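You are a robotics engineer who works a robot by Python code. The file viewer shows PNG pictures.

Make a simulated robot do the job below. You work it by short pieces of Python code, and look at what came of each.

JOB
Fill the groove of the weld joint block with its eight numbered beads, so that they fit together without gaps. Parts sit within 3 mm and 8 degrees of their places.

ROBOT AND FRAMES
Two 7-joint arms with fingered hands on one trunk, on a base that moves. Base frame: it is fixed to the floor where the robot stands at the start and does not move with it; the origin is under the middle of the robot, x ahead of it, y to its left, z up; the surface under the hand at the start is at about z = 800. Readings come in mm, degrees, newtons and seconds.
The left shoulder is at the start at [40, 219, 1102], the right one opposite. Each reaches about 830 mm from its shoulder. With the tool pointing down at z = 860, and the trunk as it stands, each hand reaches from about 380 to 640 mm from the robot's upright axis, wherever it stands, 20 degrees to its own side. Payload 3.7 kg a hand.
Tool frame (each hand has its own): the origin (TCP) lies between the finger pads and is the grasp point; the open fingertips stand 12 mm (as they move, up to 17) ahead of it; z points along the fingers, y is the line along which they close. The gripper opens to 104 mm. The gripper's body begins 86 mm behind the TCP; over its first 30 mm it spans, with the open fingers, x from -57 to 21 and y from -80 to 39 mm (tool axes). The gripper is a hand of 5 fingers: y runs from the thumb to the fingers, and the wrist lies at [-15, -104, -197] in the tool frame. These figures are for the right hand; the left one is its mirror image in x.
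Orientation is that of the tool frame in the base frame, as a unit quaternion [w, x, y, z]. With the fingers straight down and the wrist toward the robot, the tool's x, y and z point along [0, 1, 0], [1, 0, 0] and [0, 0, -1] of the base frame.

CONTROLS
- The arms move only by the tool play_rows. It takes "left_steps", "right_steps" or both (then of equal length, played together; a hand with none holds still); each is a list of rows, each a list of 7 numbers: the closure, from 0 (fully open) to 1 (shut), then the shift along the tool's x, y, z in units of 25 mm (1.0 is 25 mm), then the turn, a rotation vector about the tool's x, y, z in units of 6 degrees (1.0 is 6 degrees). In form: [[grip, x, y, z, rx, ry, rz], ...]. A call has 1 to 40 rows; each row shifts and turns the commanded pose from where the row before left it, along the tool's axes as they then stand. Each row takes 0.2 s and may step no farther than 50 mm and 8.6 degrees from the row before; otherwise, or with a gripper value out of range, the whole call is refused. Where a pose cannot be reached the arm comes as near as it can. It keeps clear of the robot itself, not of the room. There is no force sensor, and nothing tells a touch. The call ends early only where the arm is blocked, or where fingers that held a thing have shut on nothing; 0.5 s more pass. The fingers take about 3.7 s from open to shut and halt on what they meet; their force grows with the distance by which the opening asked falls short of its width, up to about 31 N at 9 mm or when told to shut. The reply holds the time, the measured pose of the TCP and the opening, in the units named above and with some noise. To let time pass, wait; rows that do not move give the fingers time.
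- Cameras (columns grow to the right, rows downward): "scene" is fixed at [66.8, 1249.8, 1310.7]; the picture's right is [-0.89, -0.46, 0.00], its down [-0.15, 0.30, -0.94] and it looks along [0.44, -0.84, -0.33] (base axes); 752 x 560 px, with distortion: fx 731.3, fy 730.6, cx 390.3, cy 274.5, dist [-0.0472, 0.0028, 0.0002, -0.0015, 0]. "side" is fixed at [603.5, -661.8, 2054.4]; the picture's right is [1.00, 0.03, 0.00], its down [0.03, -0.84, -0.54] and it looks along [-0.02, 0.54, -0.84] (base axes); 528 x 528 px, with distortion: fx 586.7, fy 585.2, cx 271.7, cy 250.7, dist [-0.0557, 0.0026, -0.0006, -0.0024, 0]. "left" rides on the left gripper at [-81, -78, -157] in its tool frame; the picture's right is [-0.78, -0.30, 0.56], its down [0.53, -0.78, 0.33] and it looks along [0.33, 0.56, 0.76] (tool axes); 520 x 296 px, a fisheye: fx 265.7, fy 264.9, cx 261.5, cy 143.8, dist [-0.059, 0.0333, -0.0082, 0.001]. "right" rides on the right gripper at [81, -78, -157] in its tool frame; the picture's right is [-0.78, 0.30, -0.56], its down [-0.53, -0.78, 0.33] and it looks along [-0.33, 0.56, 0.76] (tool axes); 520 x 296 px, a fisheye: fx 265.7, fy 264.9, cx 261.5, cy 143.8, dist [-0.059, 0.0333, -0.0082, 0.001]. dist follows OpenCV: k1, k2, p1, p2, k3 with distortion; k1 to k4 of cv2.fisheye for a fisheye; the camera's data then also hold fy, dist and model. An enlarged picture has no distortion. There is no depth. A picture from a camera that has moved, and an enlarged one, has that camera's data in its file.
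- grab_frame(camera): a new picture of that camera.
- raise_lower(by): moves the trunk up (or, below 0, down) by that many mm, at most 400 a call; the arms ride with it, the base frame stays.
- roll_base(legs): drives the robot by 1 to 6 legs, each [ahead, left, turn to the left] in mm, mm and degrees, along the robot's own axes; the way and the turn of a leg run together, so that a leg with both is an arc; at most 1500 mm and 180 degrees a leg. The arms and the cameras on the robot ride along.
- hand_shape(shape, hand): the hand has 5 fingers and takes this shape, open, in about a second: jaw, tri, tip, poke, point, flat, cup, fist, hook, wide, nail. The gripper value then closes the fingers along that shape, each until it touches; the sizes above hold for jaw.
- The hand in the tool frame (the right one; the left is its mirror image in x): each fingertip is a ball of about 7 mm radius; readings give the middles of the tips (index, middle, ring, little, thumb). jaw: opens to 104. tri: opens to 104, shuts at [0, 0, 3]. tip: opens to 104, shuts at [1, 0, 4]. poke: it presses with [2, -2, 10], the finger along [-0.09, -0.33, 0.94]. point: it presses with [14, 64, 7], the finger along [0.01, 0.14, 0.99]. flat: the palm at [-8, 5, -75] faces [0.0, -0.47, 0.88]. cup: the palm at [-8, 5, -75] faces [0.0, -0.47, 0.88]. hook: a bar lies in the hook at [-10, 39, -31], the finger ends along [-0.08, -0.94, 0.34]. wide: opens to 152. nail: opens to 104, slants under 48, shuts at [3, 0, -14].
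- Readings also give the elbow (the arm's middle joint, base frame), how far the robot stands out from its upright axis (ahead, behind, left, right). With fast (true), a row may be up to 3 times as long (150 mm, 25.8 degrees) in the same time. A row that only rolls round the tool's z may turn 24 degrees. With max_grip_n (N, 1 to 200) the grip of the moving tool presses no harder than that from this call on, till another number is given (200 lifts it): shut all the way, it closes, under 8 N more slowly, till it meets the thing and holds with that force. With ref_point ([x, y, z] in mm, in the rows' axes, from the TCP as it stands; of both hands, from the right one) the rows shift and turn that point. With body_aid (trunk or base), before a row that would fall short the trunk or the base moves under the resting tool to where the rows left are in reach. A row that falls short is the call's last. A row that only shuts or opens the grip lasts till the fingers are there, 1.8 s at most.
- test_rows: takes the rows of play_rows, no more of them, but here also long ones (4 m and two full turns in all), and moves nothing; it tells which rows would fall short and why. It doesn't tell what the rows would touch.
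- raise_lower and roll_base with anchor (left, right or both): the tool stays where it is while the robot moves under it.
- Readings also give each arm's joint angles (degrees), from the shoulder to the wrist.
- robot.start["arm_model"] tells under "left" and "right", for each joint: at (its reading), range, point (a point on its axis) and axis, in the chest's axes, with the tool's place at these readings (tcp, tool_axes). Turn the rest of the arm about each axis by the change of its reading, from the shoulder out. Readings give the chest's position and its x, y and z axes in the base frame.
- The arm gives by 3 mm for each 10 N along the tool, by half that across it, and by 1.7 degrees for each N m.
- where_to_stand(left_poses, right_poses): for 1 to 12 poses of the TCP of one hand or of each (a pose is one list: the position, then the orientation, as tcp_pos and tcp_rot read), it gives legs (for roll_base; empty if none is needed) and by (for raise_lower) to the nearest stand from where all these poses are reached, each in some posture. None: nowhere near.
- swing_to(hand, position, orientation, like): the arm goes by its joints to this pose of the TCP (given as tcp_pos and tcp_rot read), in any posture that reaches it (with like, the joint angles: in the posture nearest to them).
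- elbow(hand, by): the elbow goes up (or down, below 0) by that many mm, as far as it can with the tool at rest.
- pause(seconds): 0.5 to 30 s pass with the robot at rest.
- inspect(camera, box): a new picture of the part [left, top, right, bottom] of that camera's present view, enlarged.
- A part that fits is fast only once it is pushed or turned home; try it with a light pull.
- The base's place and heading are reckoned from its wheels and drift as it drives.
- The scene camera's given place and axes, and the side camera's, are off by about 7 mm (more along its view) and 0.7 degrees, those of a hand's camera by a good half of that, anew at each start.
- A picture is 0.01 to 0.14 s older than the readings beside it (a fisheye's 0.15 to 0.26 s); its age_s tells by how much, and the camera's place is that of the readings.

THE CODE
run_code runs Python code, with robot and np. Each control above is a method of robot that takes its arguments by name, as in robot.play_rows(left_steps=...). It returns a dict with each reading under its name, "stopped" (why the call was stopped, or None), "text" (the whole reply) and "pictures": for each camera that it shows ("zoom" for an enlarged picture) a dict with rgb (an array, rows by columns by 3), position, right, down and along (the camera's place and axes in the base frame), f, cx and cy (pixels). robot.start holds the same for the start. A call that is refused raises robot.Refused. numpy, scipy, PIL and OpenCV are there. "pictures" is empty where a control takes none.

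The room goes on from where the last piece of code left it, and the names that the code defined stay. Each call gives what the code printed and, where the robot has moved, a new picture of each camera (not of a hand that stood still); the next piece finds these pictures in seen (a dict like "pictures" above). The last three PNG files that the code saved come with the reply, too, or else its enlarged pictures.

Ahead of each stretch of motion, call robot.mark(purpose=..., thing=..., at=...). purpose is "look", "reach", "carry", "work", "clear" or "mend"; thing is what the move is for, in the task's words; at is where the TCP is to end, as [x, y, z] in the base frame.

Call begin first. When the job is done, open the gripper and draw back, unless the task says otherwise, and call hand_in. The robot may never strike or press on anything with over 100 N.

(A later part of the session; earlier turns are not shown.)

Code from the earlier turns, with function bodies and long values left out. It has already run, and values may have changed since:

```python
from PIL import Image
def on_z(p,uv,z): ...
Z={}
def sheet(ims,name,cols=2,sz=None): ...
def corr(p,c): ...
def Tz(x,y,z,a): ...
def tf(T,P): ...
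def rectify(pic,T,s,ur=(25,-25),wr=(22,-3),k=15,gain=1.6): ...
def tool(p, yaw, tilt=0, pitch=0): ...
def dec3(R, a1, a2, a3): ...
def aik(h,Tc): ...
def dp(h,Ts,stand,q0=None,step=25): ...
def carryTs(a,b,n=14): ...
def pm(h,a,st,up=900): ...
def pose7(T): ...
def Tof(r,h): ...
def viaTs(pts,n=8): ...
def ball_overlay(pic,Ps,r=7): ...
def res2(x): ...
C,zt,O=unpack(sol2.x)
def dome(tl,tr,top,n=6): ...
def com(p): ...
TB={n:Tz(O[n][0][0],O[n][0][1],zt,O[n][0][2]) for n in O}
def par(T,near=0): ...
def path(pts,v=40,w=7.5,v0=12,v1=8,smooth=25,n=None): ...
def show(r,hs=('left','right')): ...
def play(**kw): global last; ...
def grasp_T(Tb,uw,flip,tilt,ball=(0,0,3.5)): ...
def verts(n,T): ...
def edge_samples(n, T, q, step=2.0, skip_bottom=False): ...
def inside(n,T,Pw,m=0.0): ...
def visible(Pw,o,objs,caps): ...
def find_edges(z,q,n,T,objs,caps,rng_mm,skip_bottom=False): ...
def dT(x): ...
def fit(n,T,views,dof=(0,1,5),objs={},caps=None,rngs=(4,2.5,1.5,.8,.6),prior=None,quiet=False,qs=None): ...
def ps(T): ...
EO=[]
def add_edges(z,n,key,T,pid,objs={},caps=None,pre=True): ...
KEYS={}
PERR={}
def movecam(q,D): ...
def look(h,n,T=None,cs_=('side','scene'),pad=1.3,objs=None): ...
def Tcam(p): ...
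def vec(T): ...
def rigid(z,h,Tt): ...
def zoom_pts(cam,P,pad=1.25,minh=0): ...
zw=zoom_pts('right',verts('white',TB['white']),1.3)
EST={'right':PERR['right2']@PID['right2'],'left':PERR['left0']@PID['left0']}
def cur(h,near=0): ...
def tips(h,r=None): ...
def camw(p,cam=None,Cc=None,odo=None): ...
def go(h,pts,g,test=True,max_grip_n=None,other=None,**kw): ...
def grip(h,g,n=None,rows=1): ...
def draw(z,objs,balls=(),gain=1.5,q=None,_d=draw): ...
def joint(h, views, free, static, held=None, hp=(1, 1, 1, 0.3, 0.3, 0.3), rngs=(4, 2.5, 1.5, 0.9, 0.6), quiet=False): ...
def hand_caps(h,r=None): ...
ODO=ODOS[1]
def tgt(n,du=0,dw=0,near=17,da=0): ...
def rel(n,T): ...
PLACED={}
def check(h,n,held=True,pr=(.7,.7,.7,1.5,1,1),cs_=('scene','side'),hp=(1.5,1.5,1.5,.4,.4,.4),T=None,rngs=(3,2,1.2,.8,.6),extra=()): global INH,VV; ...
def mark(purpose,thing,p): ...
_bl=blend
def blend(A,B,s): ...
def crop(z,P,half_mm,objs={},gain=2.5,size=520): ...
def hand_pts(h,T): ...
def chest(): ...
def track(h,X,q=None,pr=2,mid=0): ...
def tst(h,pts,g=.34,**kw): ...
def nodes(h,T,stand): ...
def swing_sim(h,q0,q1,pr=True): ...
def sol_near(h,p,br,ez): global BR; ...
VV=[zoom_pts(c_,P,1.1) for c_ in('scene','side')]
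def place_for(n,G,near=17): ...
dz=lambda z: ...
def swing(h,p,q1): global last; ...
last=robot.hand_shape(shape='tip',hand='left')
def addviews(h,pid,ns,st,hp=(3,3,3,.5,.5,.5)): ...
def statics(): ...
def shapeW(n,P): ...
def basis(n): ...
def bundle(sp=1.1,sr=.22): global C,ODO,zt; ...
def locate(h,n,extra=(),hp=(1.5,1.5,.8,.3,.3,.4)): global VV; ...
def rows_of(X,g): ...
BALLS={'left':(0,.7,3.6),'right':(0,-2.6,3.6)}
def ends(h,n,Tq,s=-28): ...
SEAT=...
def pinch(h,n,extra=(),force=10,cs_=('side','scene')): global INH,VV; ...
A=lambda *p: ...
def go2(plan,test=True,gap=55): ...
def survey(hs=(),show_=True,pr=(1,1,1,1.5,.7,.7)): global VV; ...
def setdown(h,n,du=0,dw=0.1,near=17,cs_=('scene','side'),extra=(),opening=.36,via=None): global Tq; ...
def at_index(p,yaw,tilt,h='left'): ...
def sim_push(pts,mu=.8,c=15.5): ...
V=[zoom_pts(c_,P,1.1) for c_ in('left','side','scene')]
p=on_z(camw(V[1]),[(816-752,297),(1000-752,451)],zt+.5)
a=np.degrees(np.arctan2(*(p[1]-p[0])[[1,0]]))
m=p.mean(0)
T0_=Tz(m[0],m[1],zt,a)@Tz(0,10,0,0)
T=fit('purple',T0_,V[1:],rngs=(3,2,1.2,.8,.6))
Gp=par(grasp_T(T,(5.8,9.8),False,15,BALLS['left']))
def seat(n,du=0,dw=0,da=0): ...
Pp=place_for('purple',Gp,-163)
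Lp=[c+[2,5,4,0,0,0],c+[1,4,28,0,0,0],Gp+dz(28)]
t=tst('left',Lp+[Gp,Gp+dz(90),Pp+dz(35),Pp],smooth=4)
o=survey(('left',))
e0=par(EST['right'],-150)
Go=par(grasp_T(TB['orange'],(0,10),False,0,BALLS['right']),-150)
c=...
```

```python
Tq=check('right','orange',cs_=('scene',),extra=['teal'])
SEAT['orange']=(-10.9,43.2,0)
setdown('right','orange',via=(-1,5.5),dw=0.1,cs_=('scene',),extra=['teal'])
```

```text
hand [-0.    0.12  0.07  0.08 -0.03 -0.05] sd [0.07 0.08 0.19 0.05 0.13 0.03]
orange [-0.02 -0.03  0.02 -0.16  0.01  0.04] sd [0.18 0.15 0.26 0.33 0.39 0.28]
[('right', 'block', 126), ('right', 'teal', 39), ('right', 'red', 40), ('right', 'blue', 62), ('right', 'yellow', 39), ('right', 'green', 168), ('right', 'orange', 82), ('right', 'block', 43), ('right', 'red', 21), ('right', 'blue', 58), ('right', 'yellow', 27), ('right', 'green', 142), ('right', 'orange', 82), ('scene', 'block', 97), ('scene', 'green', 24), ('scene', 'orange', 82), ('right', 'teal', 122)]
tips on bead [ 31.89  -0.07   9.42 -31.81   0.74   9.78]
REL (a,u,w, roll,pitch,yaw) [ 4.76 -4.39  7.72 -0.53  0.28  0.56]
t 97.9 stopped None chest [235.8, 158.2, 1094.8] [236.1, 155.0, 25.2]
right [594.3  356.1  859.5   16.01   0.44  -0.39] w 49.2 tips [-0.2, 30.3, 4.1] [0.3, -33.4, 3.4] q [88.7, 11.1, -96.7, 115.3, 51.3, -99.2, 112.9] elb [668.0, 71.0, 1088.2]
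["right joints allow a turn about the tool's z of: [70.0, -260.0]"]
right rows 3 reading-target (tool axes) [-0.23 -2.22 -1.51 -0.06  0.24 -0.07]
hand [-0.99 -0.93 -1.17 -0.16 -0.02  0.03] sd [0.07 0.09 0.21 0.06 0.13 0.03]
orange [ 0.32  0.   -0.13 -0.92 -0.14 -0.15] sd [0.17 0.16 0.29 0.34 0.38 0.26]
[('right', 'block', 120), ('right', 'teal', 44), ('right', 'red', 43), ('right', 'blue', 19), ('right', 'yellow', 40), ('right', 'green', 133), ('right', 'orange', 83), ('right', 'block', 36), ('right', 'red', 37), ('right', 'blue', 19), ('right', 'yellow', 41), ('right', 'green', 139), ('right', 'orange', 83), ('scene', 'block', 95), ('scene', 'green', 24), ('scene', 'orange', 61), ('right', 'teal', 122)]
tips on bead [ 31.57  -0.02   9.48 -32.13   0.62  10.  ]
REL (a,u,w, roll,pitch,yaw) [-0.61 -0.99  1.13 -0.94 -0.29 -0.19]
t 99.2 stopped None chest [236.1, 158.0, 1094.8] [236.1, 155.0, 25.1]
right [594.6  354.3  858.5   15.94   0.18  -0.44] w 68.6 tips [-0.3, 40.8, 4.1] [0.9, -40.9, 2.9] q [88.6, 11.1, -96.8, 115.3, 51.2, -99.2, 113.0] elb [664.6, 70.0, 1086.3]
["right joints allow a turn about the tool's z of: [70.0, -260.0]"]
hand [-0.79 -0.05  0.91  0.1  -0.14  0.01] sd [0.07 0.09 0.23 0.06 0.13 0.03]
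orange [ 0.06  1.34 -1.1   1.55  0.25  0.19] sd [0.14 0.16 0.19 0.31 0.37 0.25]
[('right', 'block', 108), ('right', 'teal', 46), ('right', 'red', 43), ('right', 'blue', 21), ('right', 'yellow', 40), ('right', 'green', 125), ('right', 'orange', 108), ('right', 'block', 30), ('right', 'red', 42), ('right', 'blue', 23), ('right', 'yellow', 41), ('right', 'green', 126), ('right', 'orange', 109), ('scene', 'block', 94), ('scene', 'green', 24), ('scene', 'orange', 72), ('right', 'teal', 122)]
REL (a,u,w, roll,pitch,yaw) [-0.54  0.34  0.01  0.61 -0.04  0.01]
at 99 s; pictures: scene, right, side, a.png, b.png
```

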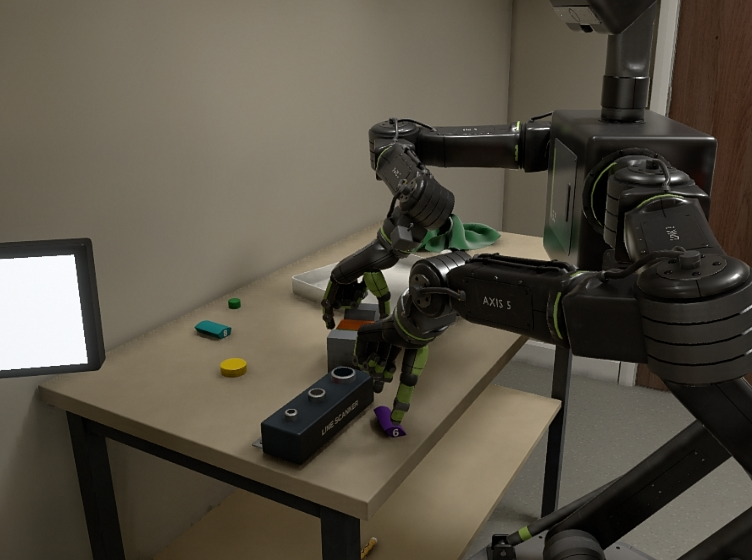

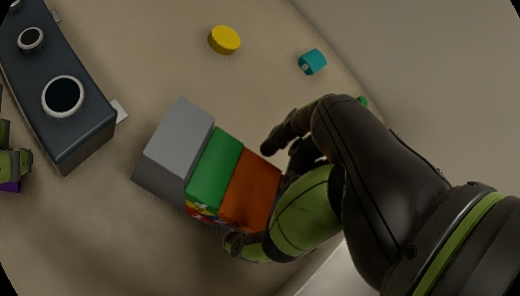

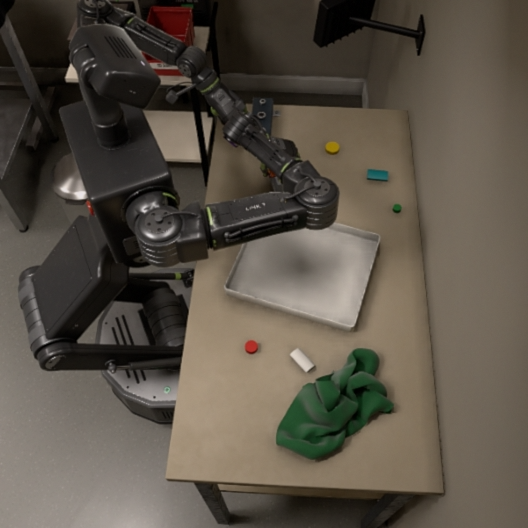

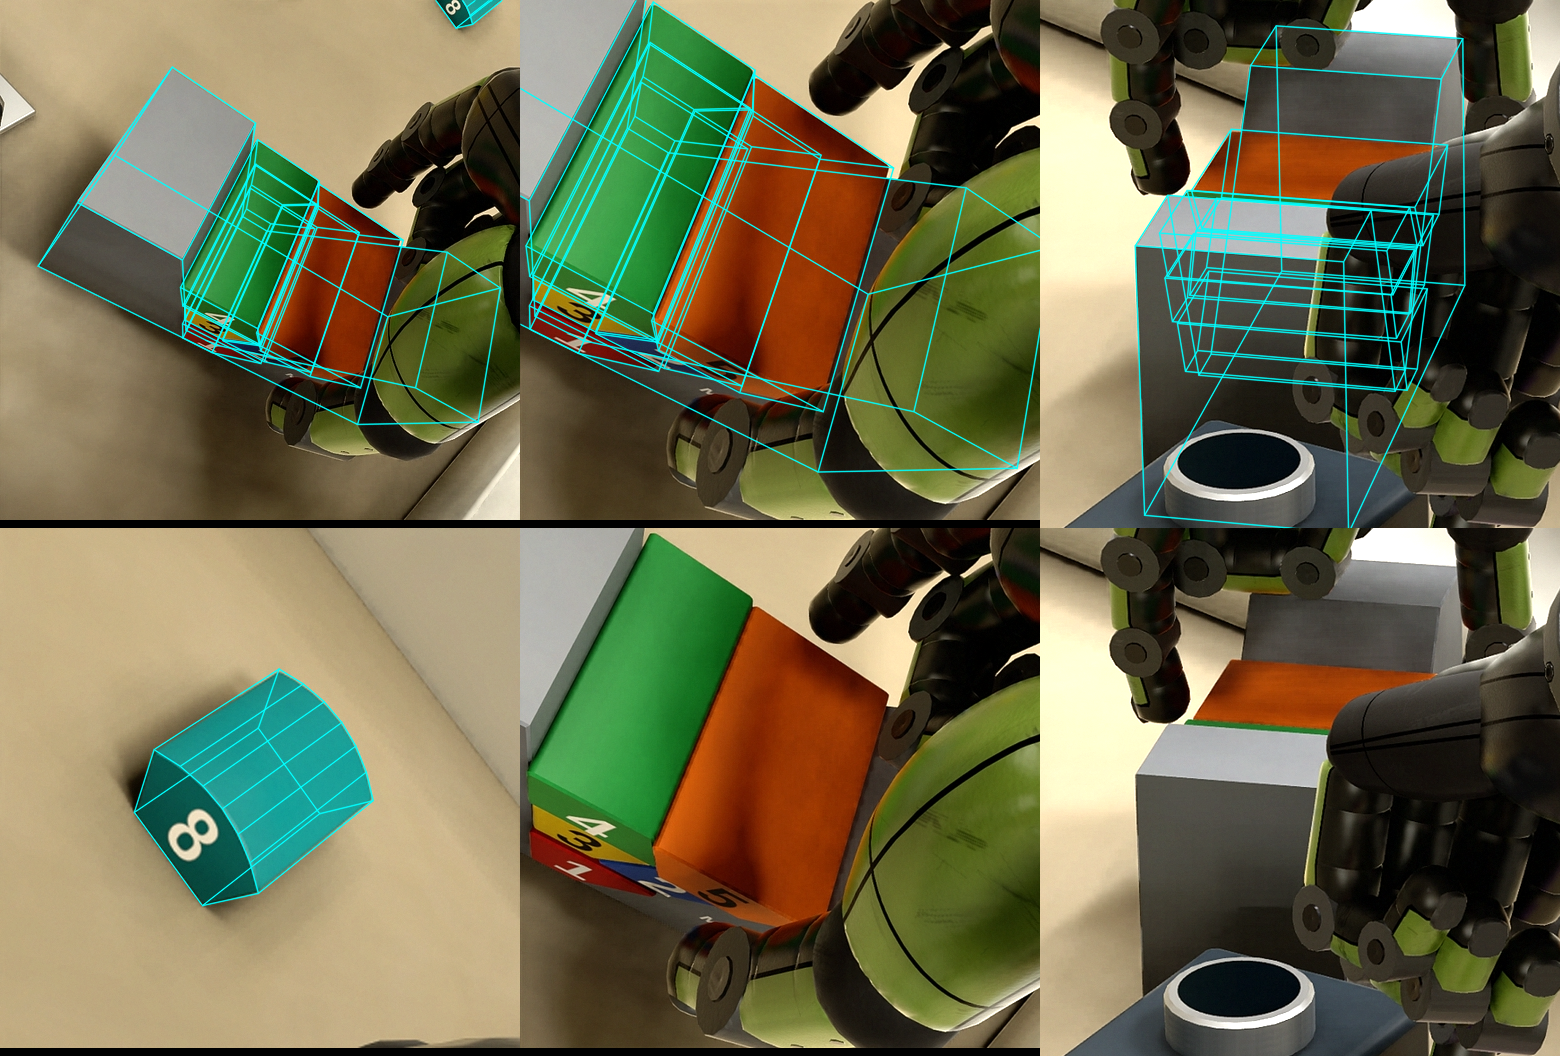

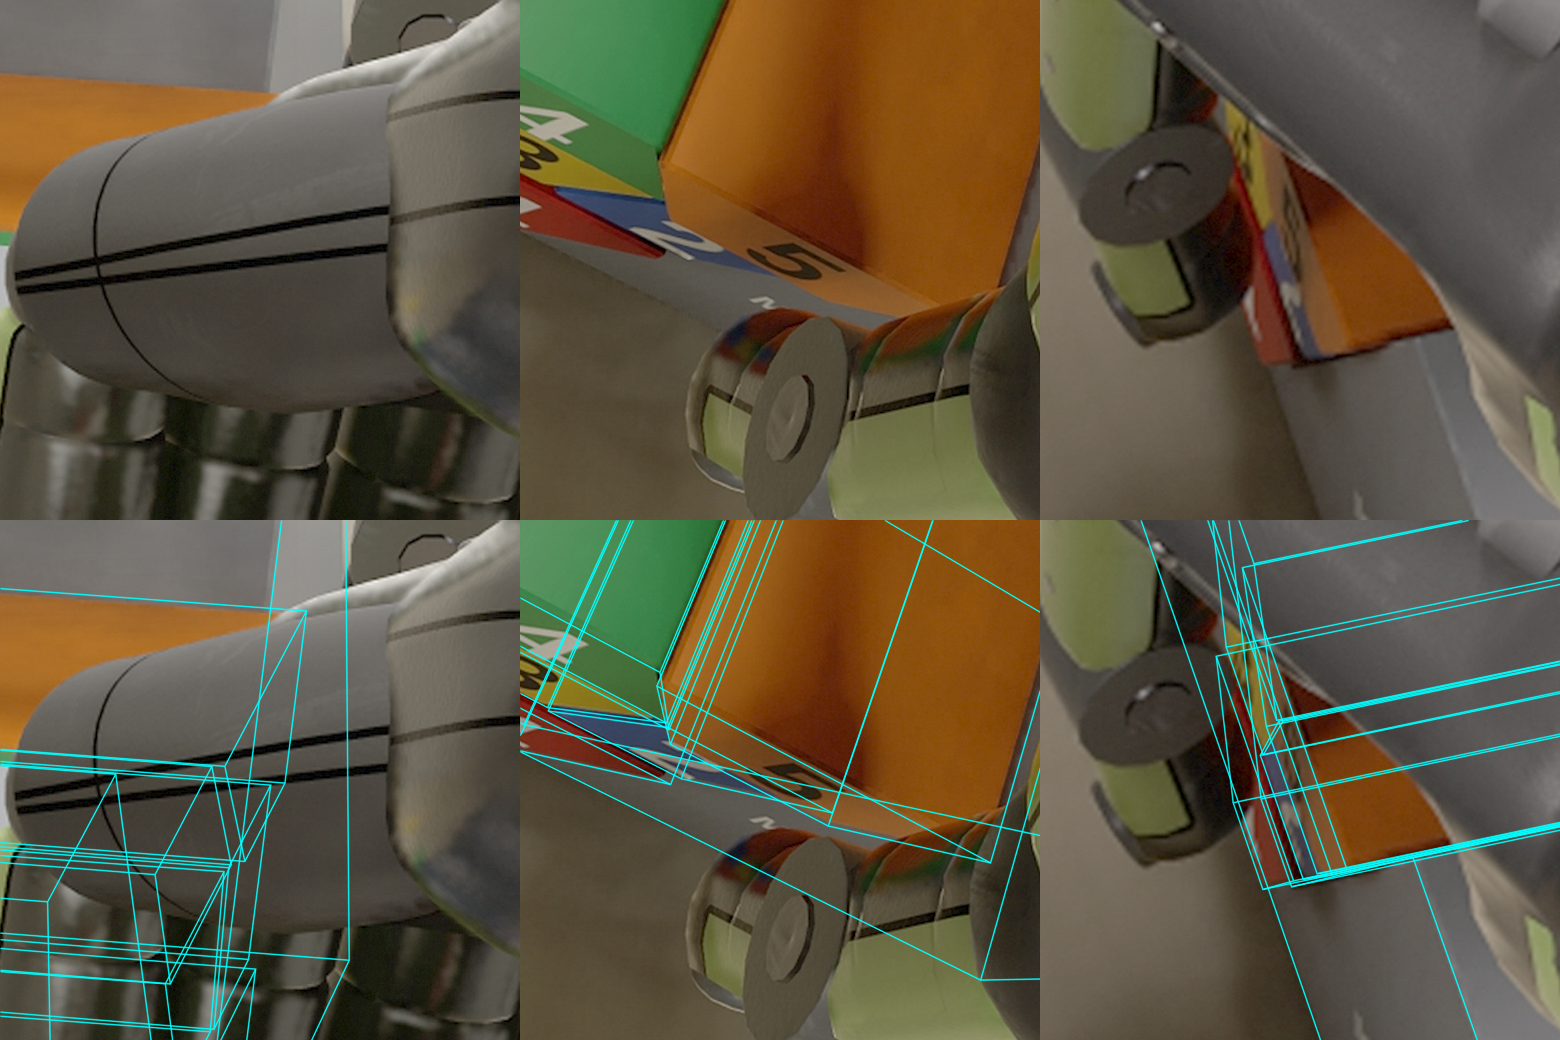

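```python
Gw=par(grasp_T(TB['white'],(-5,9.8),True,0,BALLS['right']),130);Pw=place_for('white',Gw,197);print(Gw,Pw)
Tg=tool(Gw[:3],*Gw[3:]);th=tf(Tg,[[0,-41,3],[0,-40,-20],[0,-42,-45],[0,40,4]]);print(th)
P=np.r_[th,verts('white',TB['white'])]
V=[zoom_pts(c_,P,1.5) for c_ in('side','scene')]
qw=movecam(corr(zw,C['right']),PERR['right2']);q0_=movecam(corr(Z['white','right'],C['right']),PERR['right0'])
sheet([draw(z,{'white':TB['white']},th) for z in V]+[draw(zw,{'white':TB['white']},th,q=qw),draw(Z['white','right'],{'white':TB['white']},th,q=q0_)],'a.png')
c=cur('right');Rp=[c+dz(50),A(745,170,908,57,0),A(715,-50,905,100,0),Gw+dz(80),Gw+dz(30)]
Rb=[Gw+dz(85),A(680,100,905,160,0),Pw+dz(35),Pw]
print(tst('right',Rp+[Gw]+Rb,smooth=8));track('right',path([c]+Rp+[Gw]+Rb,smooth=8),pr=5)
```

```text
[ 647.05 -155.98  814.68  132.04    0.      0.  ] [583.69 360.97 873.28 196.9    0.     0.  ]
[[ 674.5  -186.42  811.68]
 [ 673.83 -185.68  834.68]
 [ 675.17 -187.17  859.68]
 [ 620.26 -126.27  810.68]]
(39, 'every row is in reach')
1 [588. 355. 874.  17.   0.  -0.] [  90.   11.  -95.  115.   54. -100.  112.] [ 664.   73. 1094.] 0.0
6 [680. 247. 908.  40.   0.  -0.] [ 94.  46. -92. 126.  58. -74.  70.] [ 667. -120. 1109.] 0.0
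11 [732.  78. 907.  75.   0.   0.] [ 93.  80. -91. 116. 101. -55. -16.] [ 563. -275. 1098.] 0.0
16 [690. -89. 901. 112.   0.   0.] [ 92.  97. -91. 104. 126. -84. -81.] [ 486. -322. 1094.] 0.0
21 [ 647. -156.  841.  132.    0.    0.] [  87.  101.  -99.  101.  124.  -91. -109.] [ 461. -331. 1094.] 0.0
26 [665. -15. 903. 147.   0.   0.] [ 91.  80. -91. 106. 127. -94. -94.] [ 563. -275. 1097.] 0.0
31 [652. 175. 906. 171.   0.   0.] [ 91.  44. -91.  95. 128. -93. -93.] [ 670. -107. 1101.] 0.0
36 [590. 343. 908. 194.   0.   0.] [  91.    7.  -90.   69.  127. -100. -103.] [ 657.   91. 1103.] 0.0
39 [584. 361. 873. 197.   0.   0.] [  88.    3.  -92.   64.  125.  -99. -107.] [ 646.  114. 1085.] 0.0
at 99 s; pictures: scene, side, a.png
```

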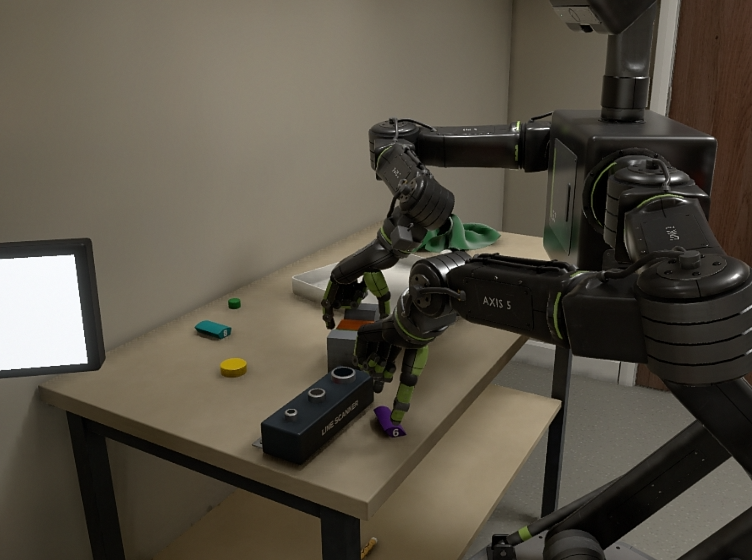

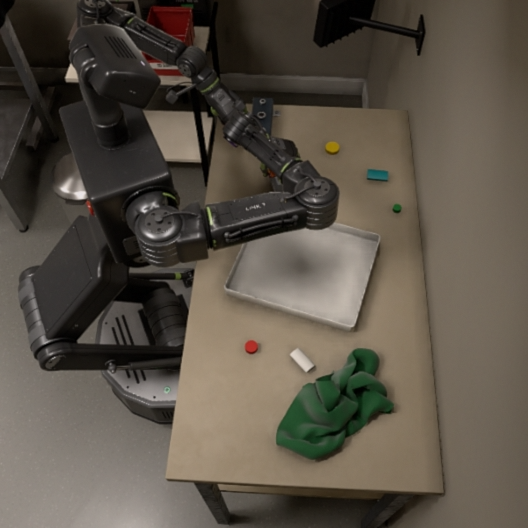

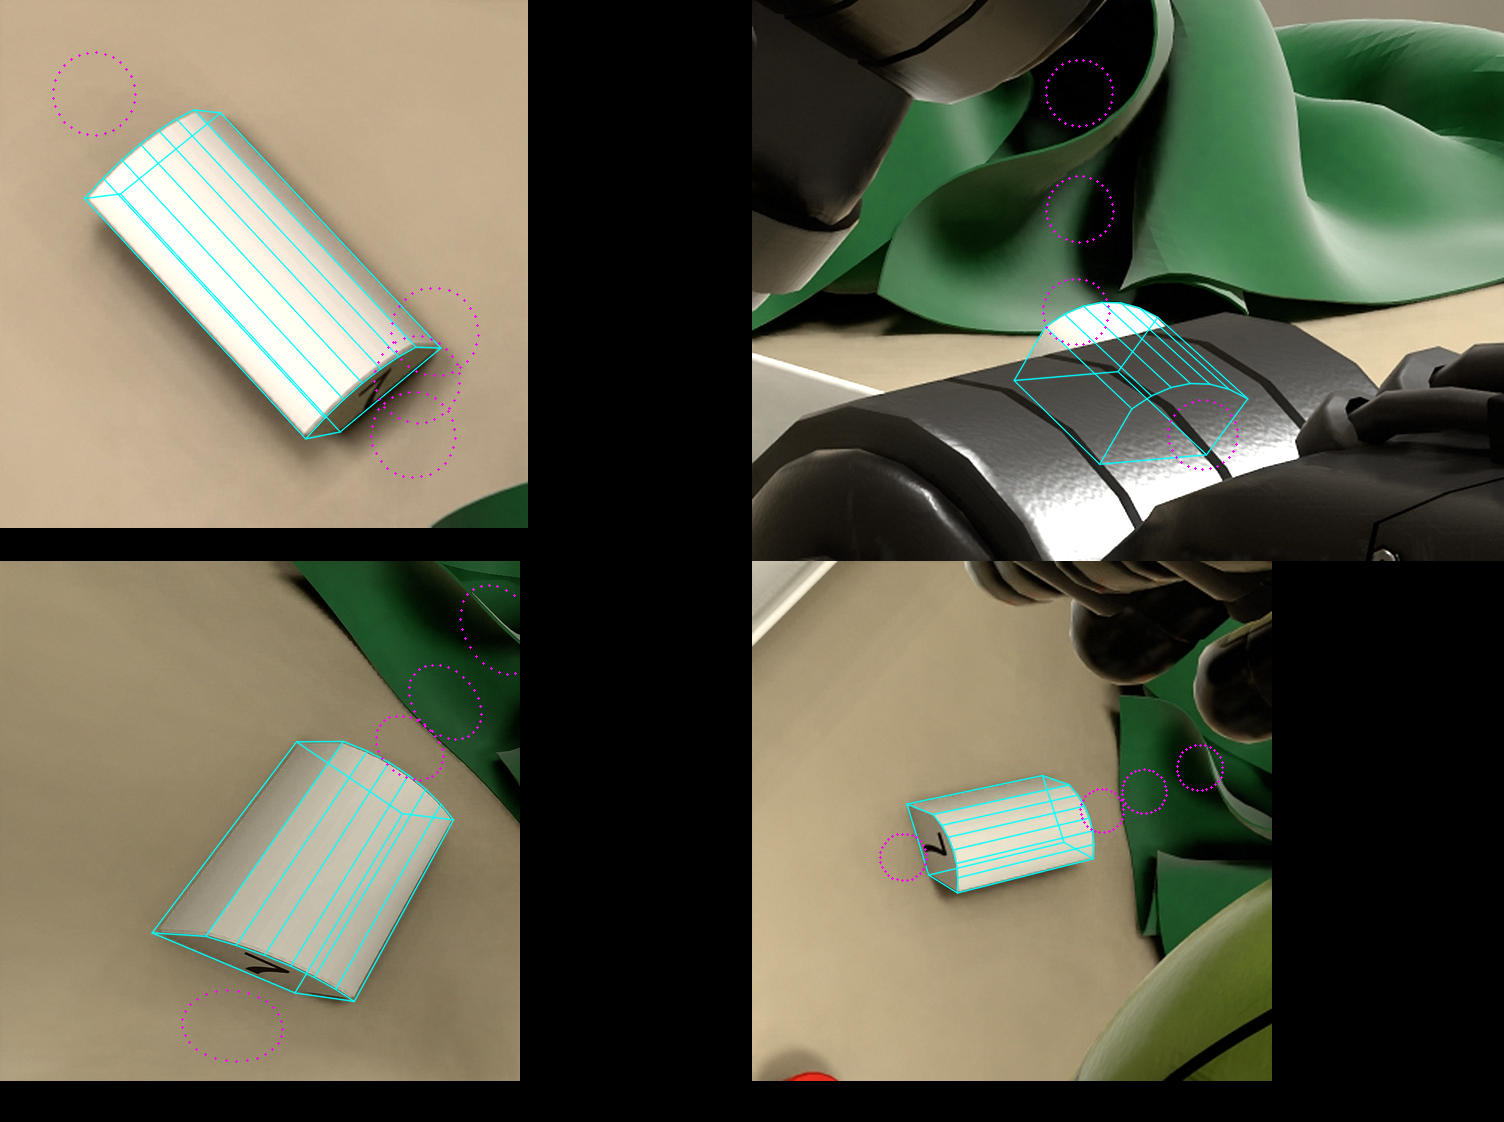

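```python
mark('reach','bead 7',Gw)
if go('right',Rp,0.36,v0=7,v=42,w=8,smooth=14):
    EST['left']=_bl(EST['left'],ODO@Tof(last,'left'),.5)
    o=survey(('left',))
    for n in PLACED:PLACED[n]=o[n]
    Image.fromarray(rectify(camw(VV[2]),TB['block'],-27.5,(50,-50),(80,5),10,gain=2.2)).save('c.png')
    b=locate('left','purple',extra=[verts('block',TB['block'])])
    mark('reach','bead 6',Gp)
    if go('left',[Gp+dz(18),Gp],0.36,v=10,v0=8,v1=4,smooth=2):
        b=locate('left','purple',hp=(1,1,.6,.2,.2,.3),extra=[verts('block',TB['block'])])
```

```text
t 104.8 stopped None chest [236.2, 155.4, 1100.7] [236.1, 155.0, 25.2]
right [ 647.5  -156.2   841.6   130.96   -0.33   -0.24] w 68.5 tips [-0.3, 40.8, 4.1] [0.9, -40.9, 2.9] q [85.9, 101.7, -98.3, 101.3, 124.1, -89.4, -110.4] elb [459.6, -329.5, 1101.1]
["right joints allow a turn about the tool's z of: [100.0, -90.0]"]
right rows 22 reading-target (tool axes) [ 0.82  0.86  3.27 -0.26 -0.33  0.41]
bead 1 [ 0.03 -0.78  0.93  0.12  0.13 -0.09]
bead 2 [ 0.9   0.55 -0.57  0.34 -0.18 -0.15]
bead 3 [ 1.34 -0.52 -0.41  1.03  0.29 -0.09]
bead 4 [ 0.65 -0.34 -0.15  0.4  -0.22 -0.16]
bead 5 [-0.55  0.14 -0.1   0.4  -0.11 -0.04]
hand [ 0.16 -0.15 -0.31  0.09  0.06  0.05] sd [0.09 0.14 0.17 0.04 0.06 0.02]
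[('left', 'purple', 119), ('left', 'block', 216), ('left', 'teal', 122), ('left', 'red', 42), ('left', 'blue', 40), ('left', 'yellow', 44), ('left', 'green', 97), ('left', 'orange', 152)]
tips on bead [ 39.52   7.84  36.53 -41.68   6.84  37.49]
t 106.8 stopped None chest [236.2, 155.4, 1100.7] [236.1, 155.0, 25.2]
left [455.7  512.3  814.4  -45.77  14.87  -0.34] w 70.0 tips [0.5, 39.4, 4.5] [-0.1, -41.8, 3.7] q [85.4, 82.5, -107.3, 133.6, 73.4, -35.0, -22.3] elb [101.0, 678.2, 1091.1]
["left joints allow a turn about the tool's z of: [230.0, -30.0]"]
left rows 4 reading-target (tool axes) [-1.74 -1.58 -0.33 -0.23 -0.14 -0.3 ]
hand [-0.44 -0.26 -0.36 -0.21 -0.13 -0.21] sd [0.1  0.18 0.16 0.03 0.06 0.03]
[('left', 'purple', 103), ('left', 'block', 201), ('left', 'teal', 104), ('left', 'red', 42), ('left', 'blue', 42), ('left', 'yellow', 43), ('left', 'green', 92), ('left', 'orange', 150)]
tips on bead [ 39.46   6.09   9.47 -41.74   5.09   9.72]
at 107 s; pictures: scene, right, left, side, b.png, c.png, a.png
```

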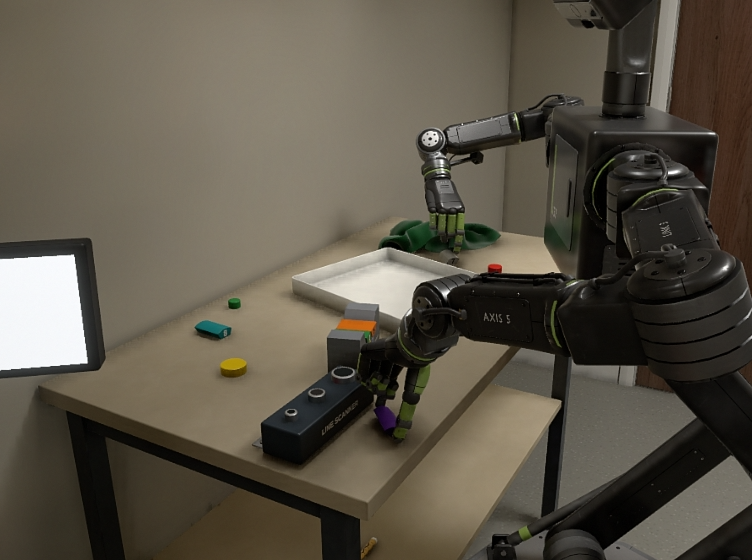

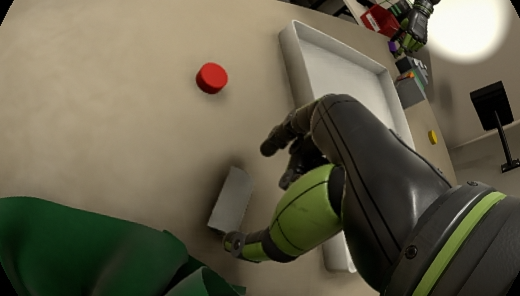

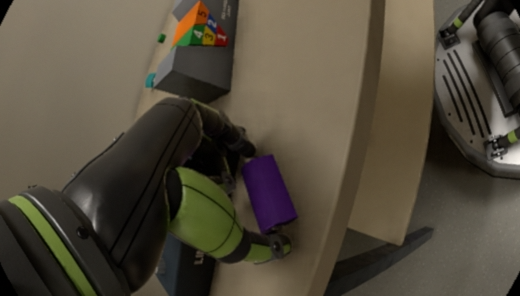

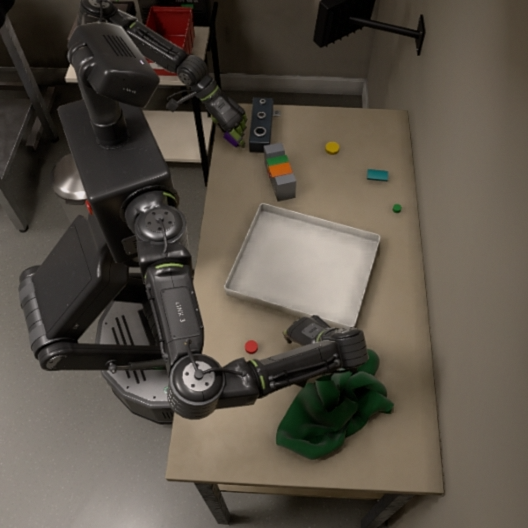

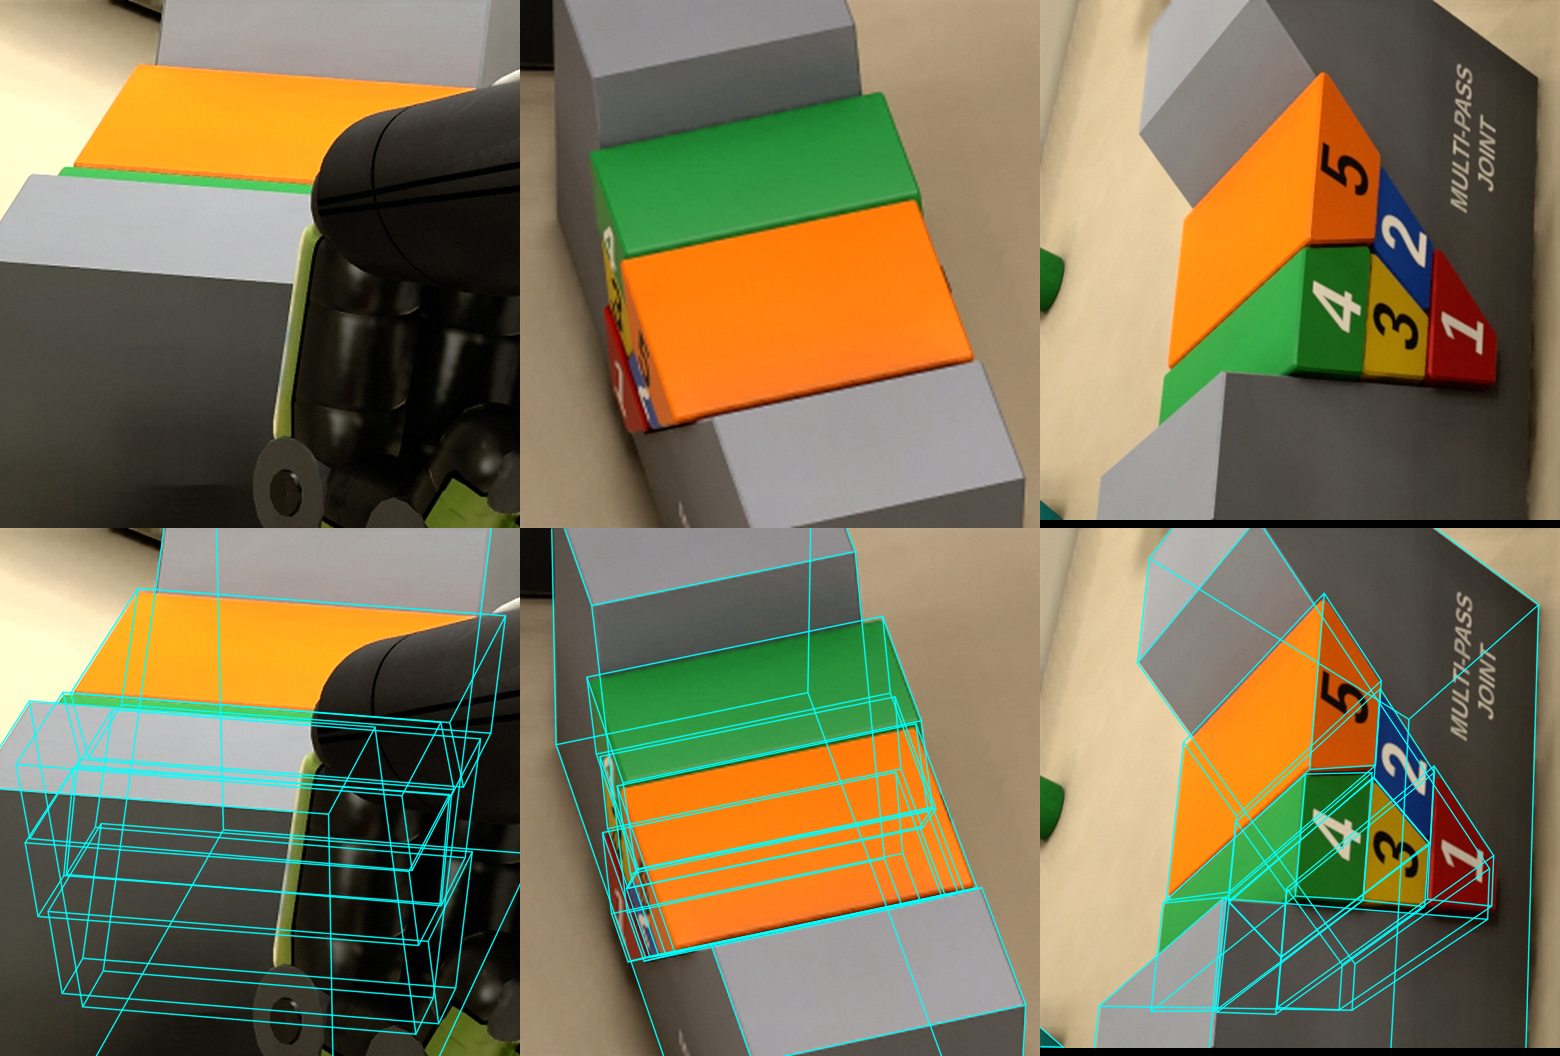

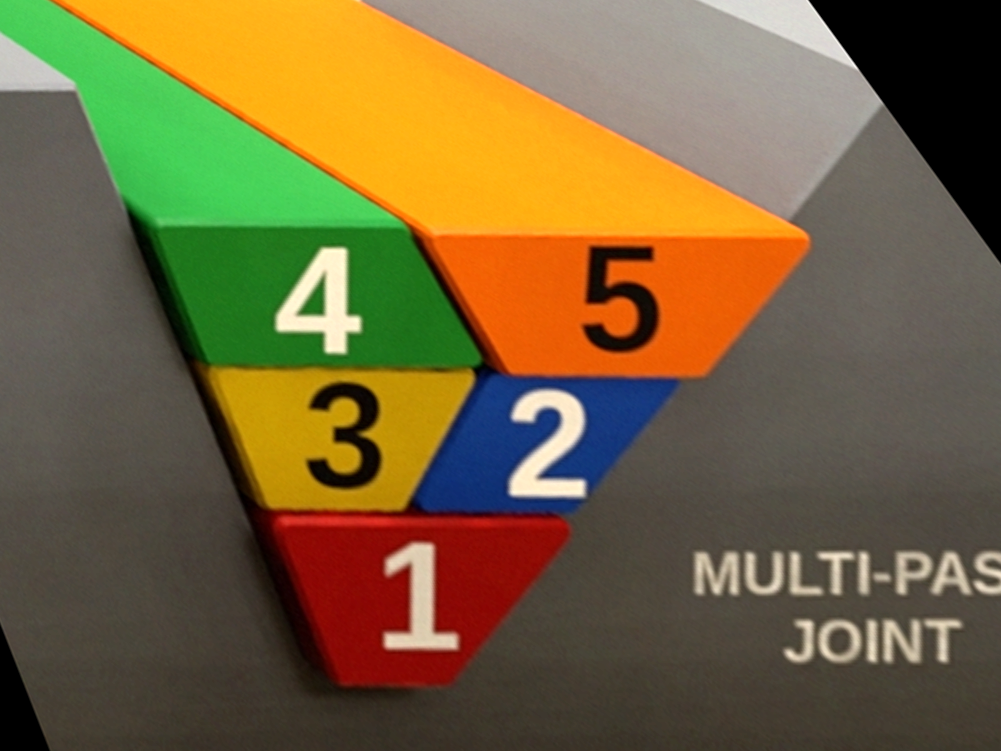

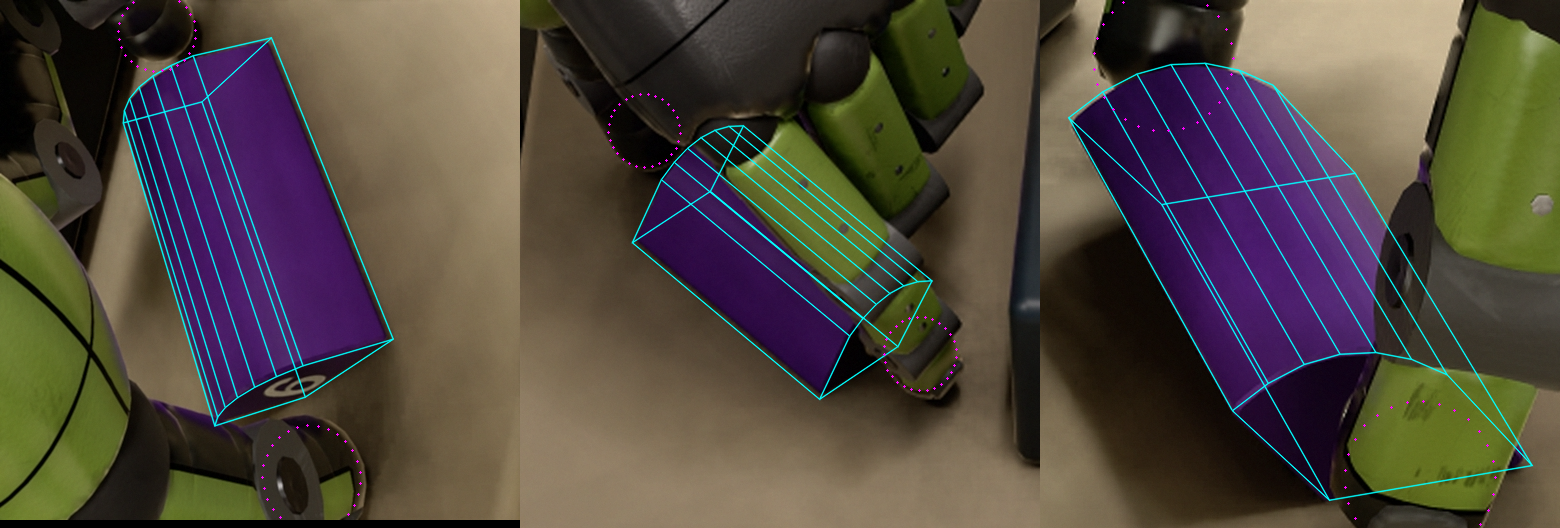

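```python
PLACED['red']=seat('red',-.12,0,.2);PLACED['blue']=seat('blue',.2,-.1,.9)
SEAT.update(purple=(-21.95,57.8,180),white=(0.1,57.8,0),teal=(23.95,57.8,180))
if pinch('left','purple',extra=[verts('block',TB['block'])]):
    c=cur('left',-45);mark('carry','bead 6',tgt('purple',near=-163))
    if go('left',[c+dz(95),tgt('purple',3,45,-163),tgt('purple',3,14,-163)],1,v0=5,v=40,w=8,v1=5,smooth=10):
        Tq=check('left','purple',hp=(2.5,2.5,2.5,.4,.4,.4),rngs=(5,4,3,2,1.2,.8,.6))
```

```text
t 108.5 stopped None chest [236.2, 155.4, 1100.7] [236.1, 155.0, 25.2]
left [455.8  512.2  814.3  -45.77  14.87  -0.34] w 49.4 tips [-1.5, 29.9, 3.7] [-0.1, -34.4, 3.5] q [85.4, 82.5, -107.3, 133.6, 73.4, -35.0, -22.3] elb [101.0, 678.2, 1091.1]
["left joints allow a turn about the tool's z of: [230.0, -30.0]"]
hand [-0.27  0.18 -0.53 -0.02 -0.04 -0.01] sd [0.12 0.24 0.18 0.04 0.06 0.03]
purple [-1.45 -0.53  0.03 -0.52 -0.16 -0.3 ] sd [0.18 0.1  0.13 0.54 0.28 0.24]
[('left', 'purple', 85), ('side', 'purple', 59), ('scene', 'purple', 61), ('left', 'block', 207), ('left', 'teal', 105), ('left', 'red', 46), ('left', 'blue', 41), ('left', 'yellow', 44), ('left', 'green', 92), ('left', 'orange', 152)]
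tips on bead [ 31.61   4.21  10.02 -32.7    4.99  10.44]
t 114.2 stopped None chest [237.4, 154.2, 1099.8] [236.1, 155.0, 25.2]
left [ 595.4   343.3   886.4  -163.36   15.38    0.13] w 49.7 tips [0.2, 29.6, 3.8] [-0.1, -34.4, 3.5] q [89.0, 15.7, -91.9, 76.3, 127.2, -99.7, -130.7] elb [431.0, 565.0, 1098.4]
["left joints allow a turn about the tool's z of: [60.0, -120.0]"]
left rows 22 reading-target (tool axes) [-0.11  1.48  0.66  0.22  0.01  0.08]
hand [-0.48 -0.57 -0.3   0.19  0.03  0.05] sd [0.08 0.15 0.22 0.15 0.13 0.11]
purple [ 0.15  0.24 -0.11  0.05  0.19  0.56] sd [0.18 0.16 0.18 0.47 0.29 0.27]
[('left', 'block', 159), ('left', 'red', 24), ('left', 'blue', 34), ('left', 'yellow', 22), ('left', 'green', 86), ('left', 'orange', 111), ('left', 'purple', 84), ('left', 'block', 31), ('left', 'blue', 20), ('left', 'green', 17), ('left', 'orange', 105), ('left', 'purple', 84), ('scene', 'block', 168), ('scene', 'red', 51), ('scene', 'blue', 25), ('scene', 'yellow', 41), ('scene', 'green', 86), ('scene', 'orange', 138), ('scene', 'purple', 49), ('side', 'block', 179), ('side', 'red', 33), ('side', 'blue', 58), ('side', 'green', 33), ('side', 'orange', 98), ('side', 'purple', 76)]
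tips on bead [ 31.14   5.33  10.59 -32.86   5.07  10.45]
REL (a,u,w, roll,pitch,yaw) [ 0.08  3.29 13.89 -0.08 -0.45  0.56]
at 114 s; pictures: scene, left, side, c.png, a.png
```

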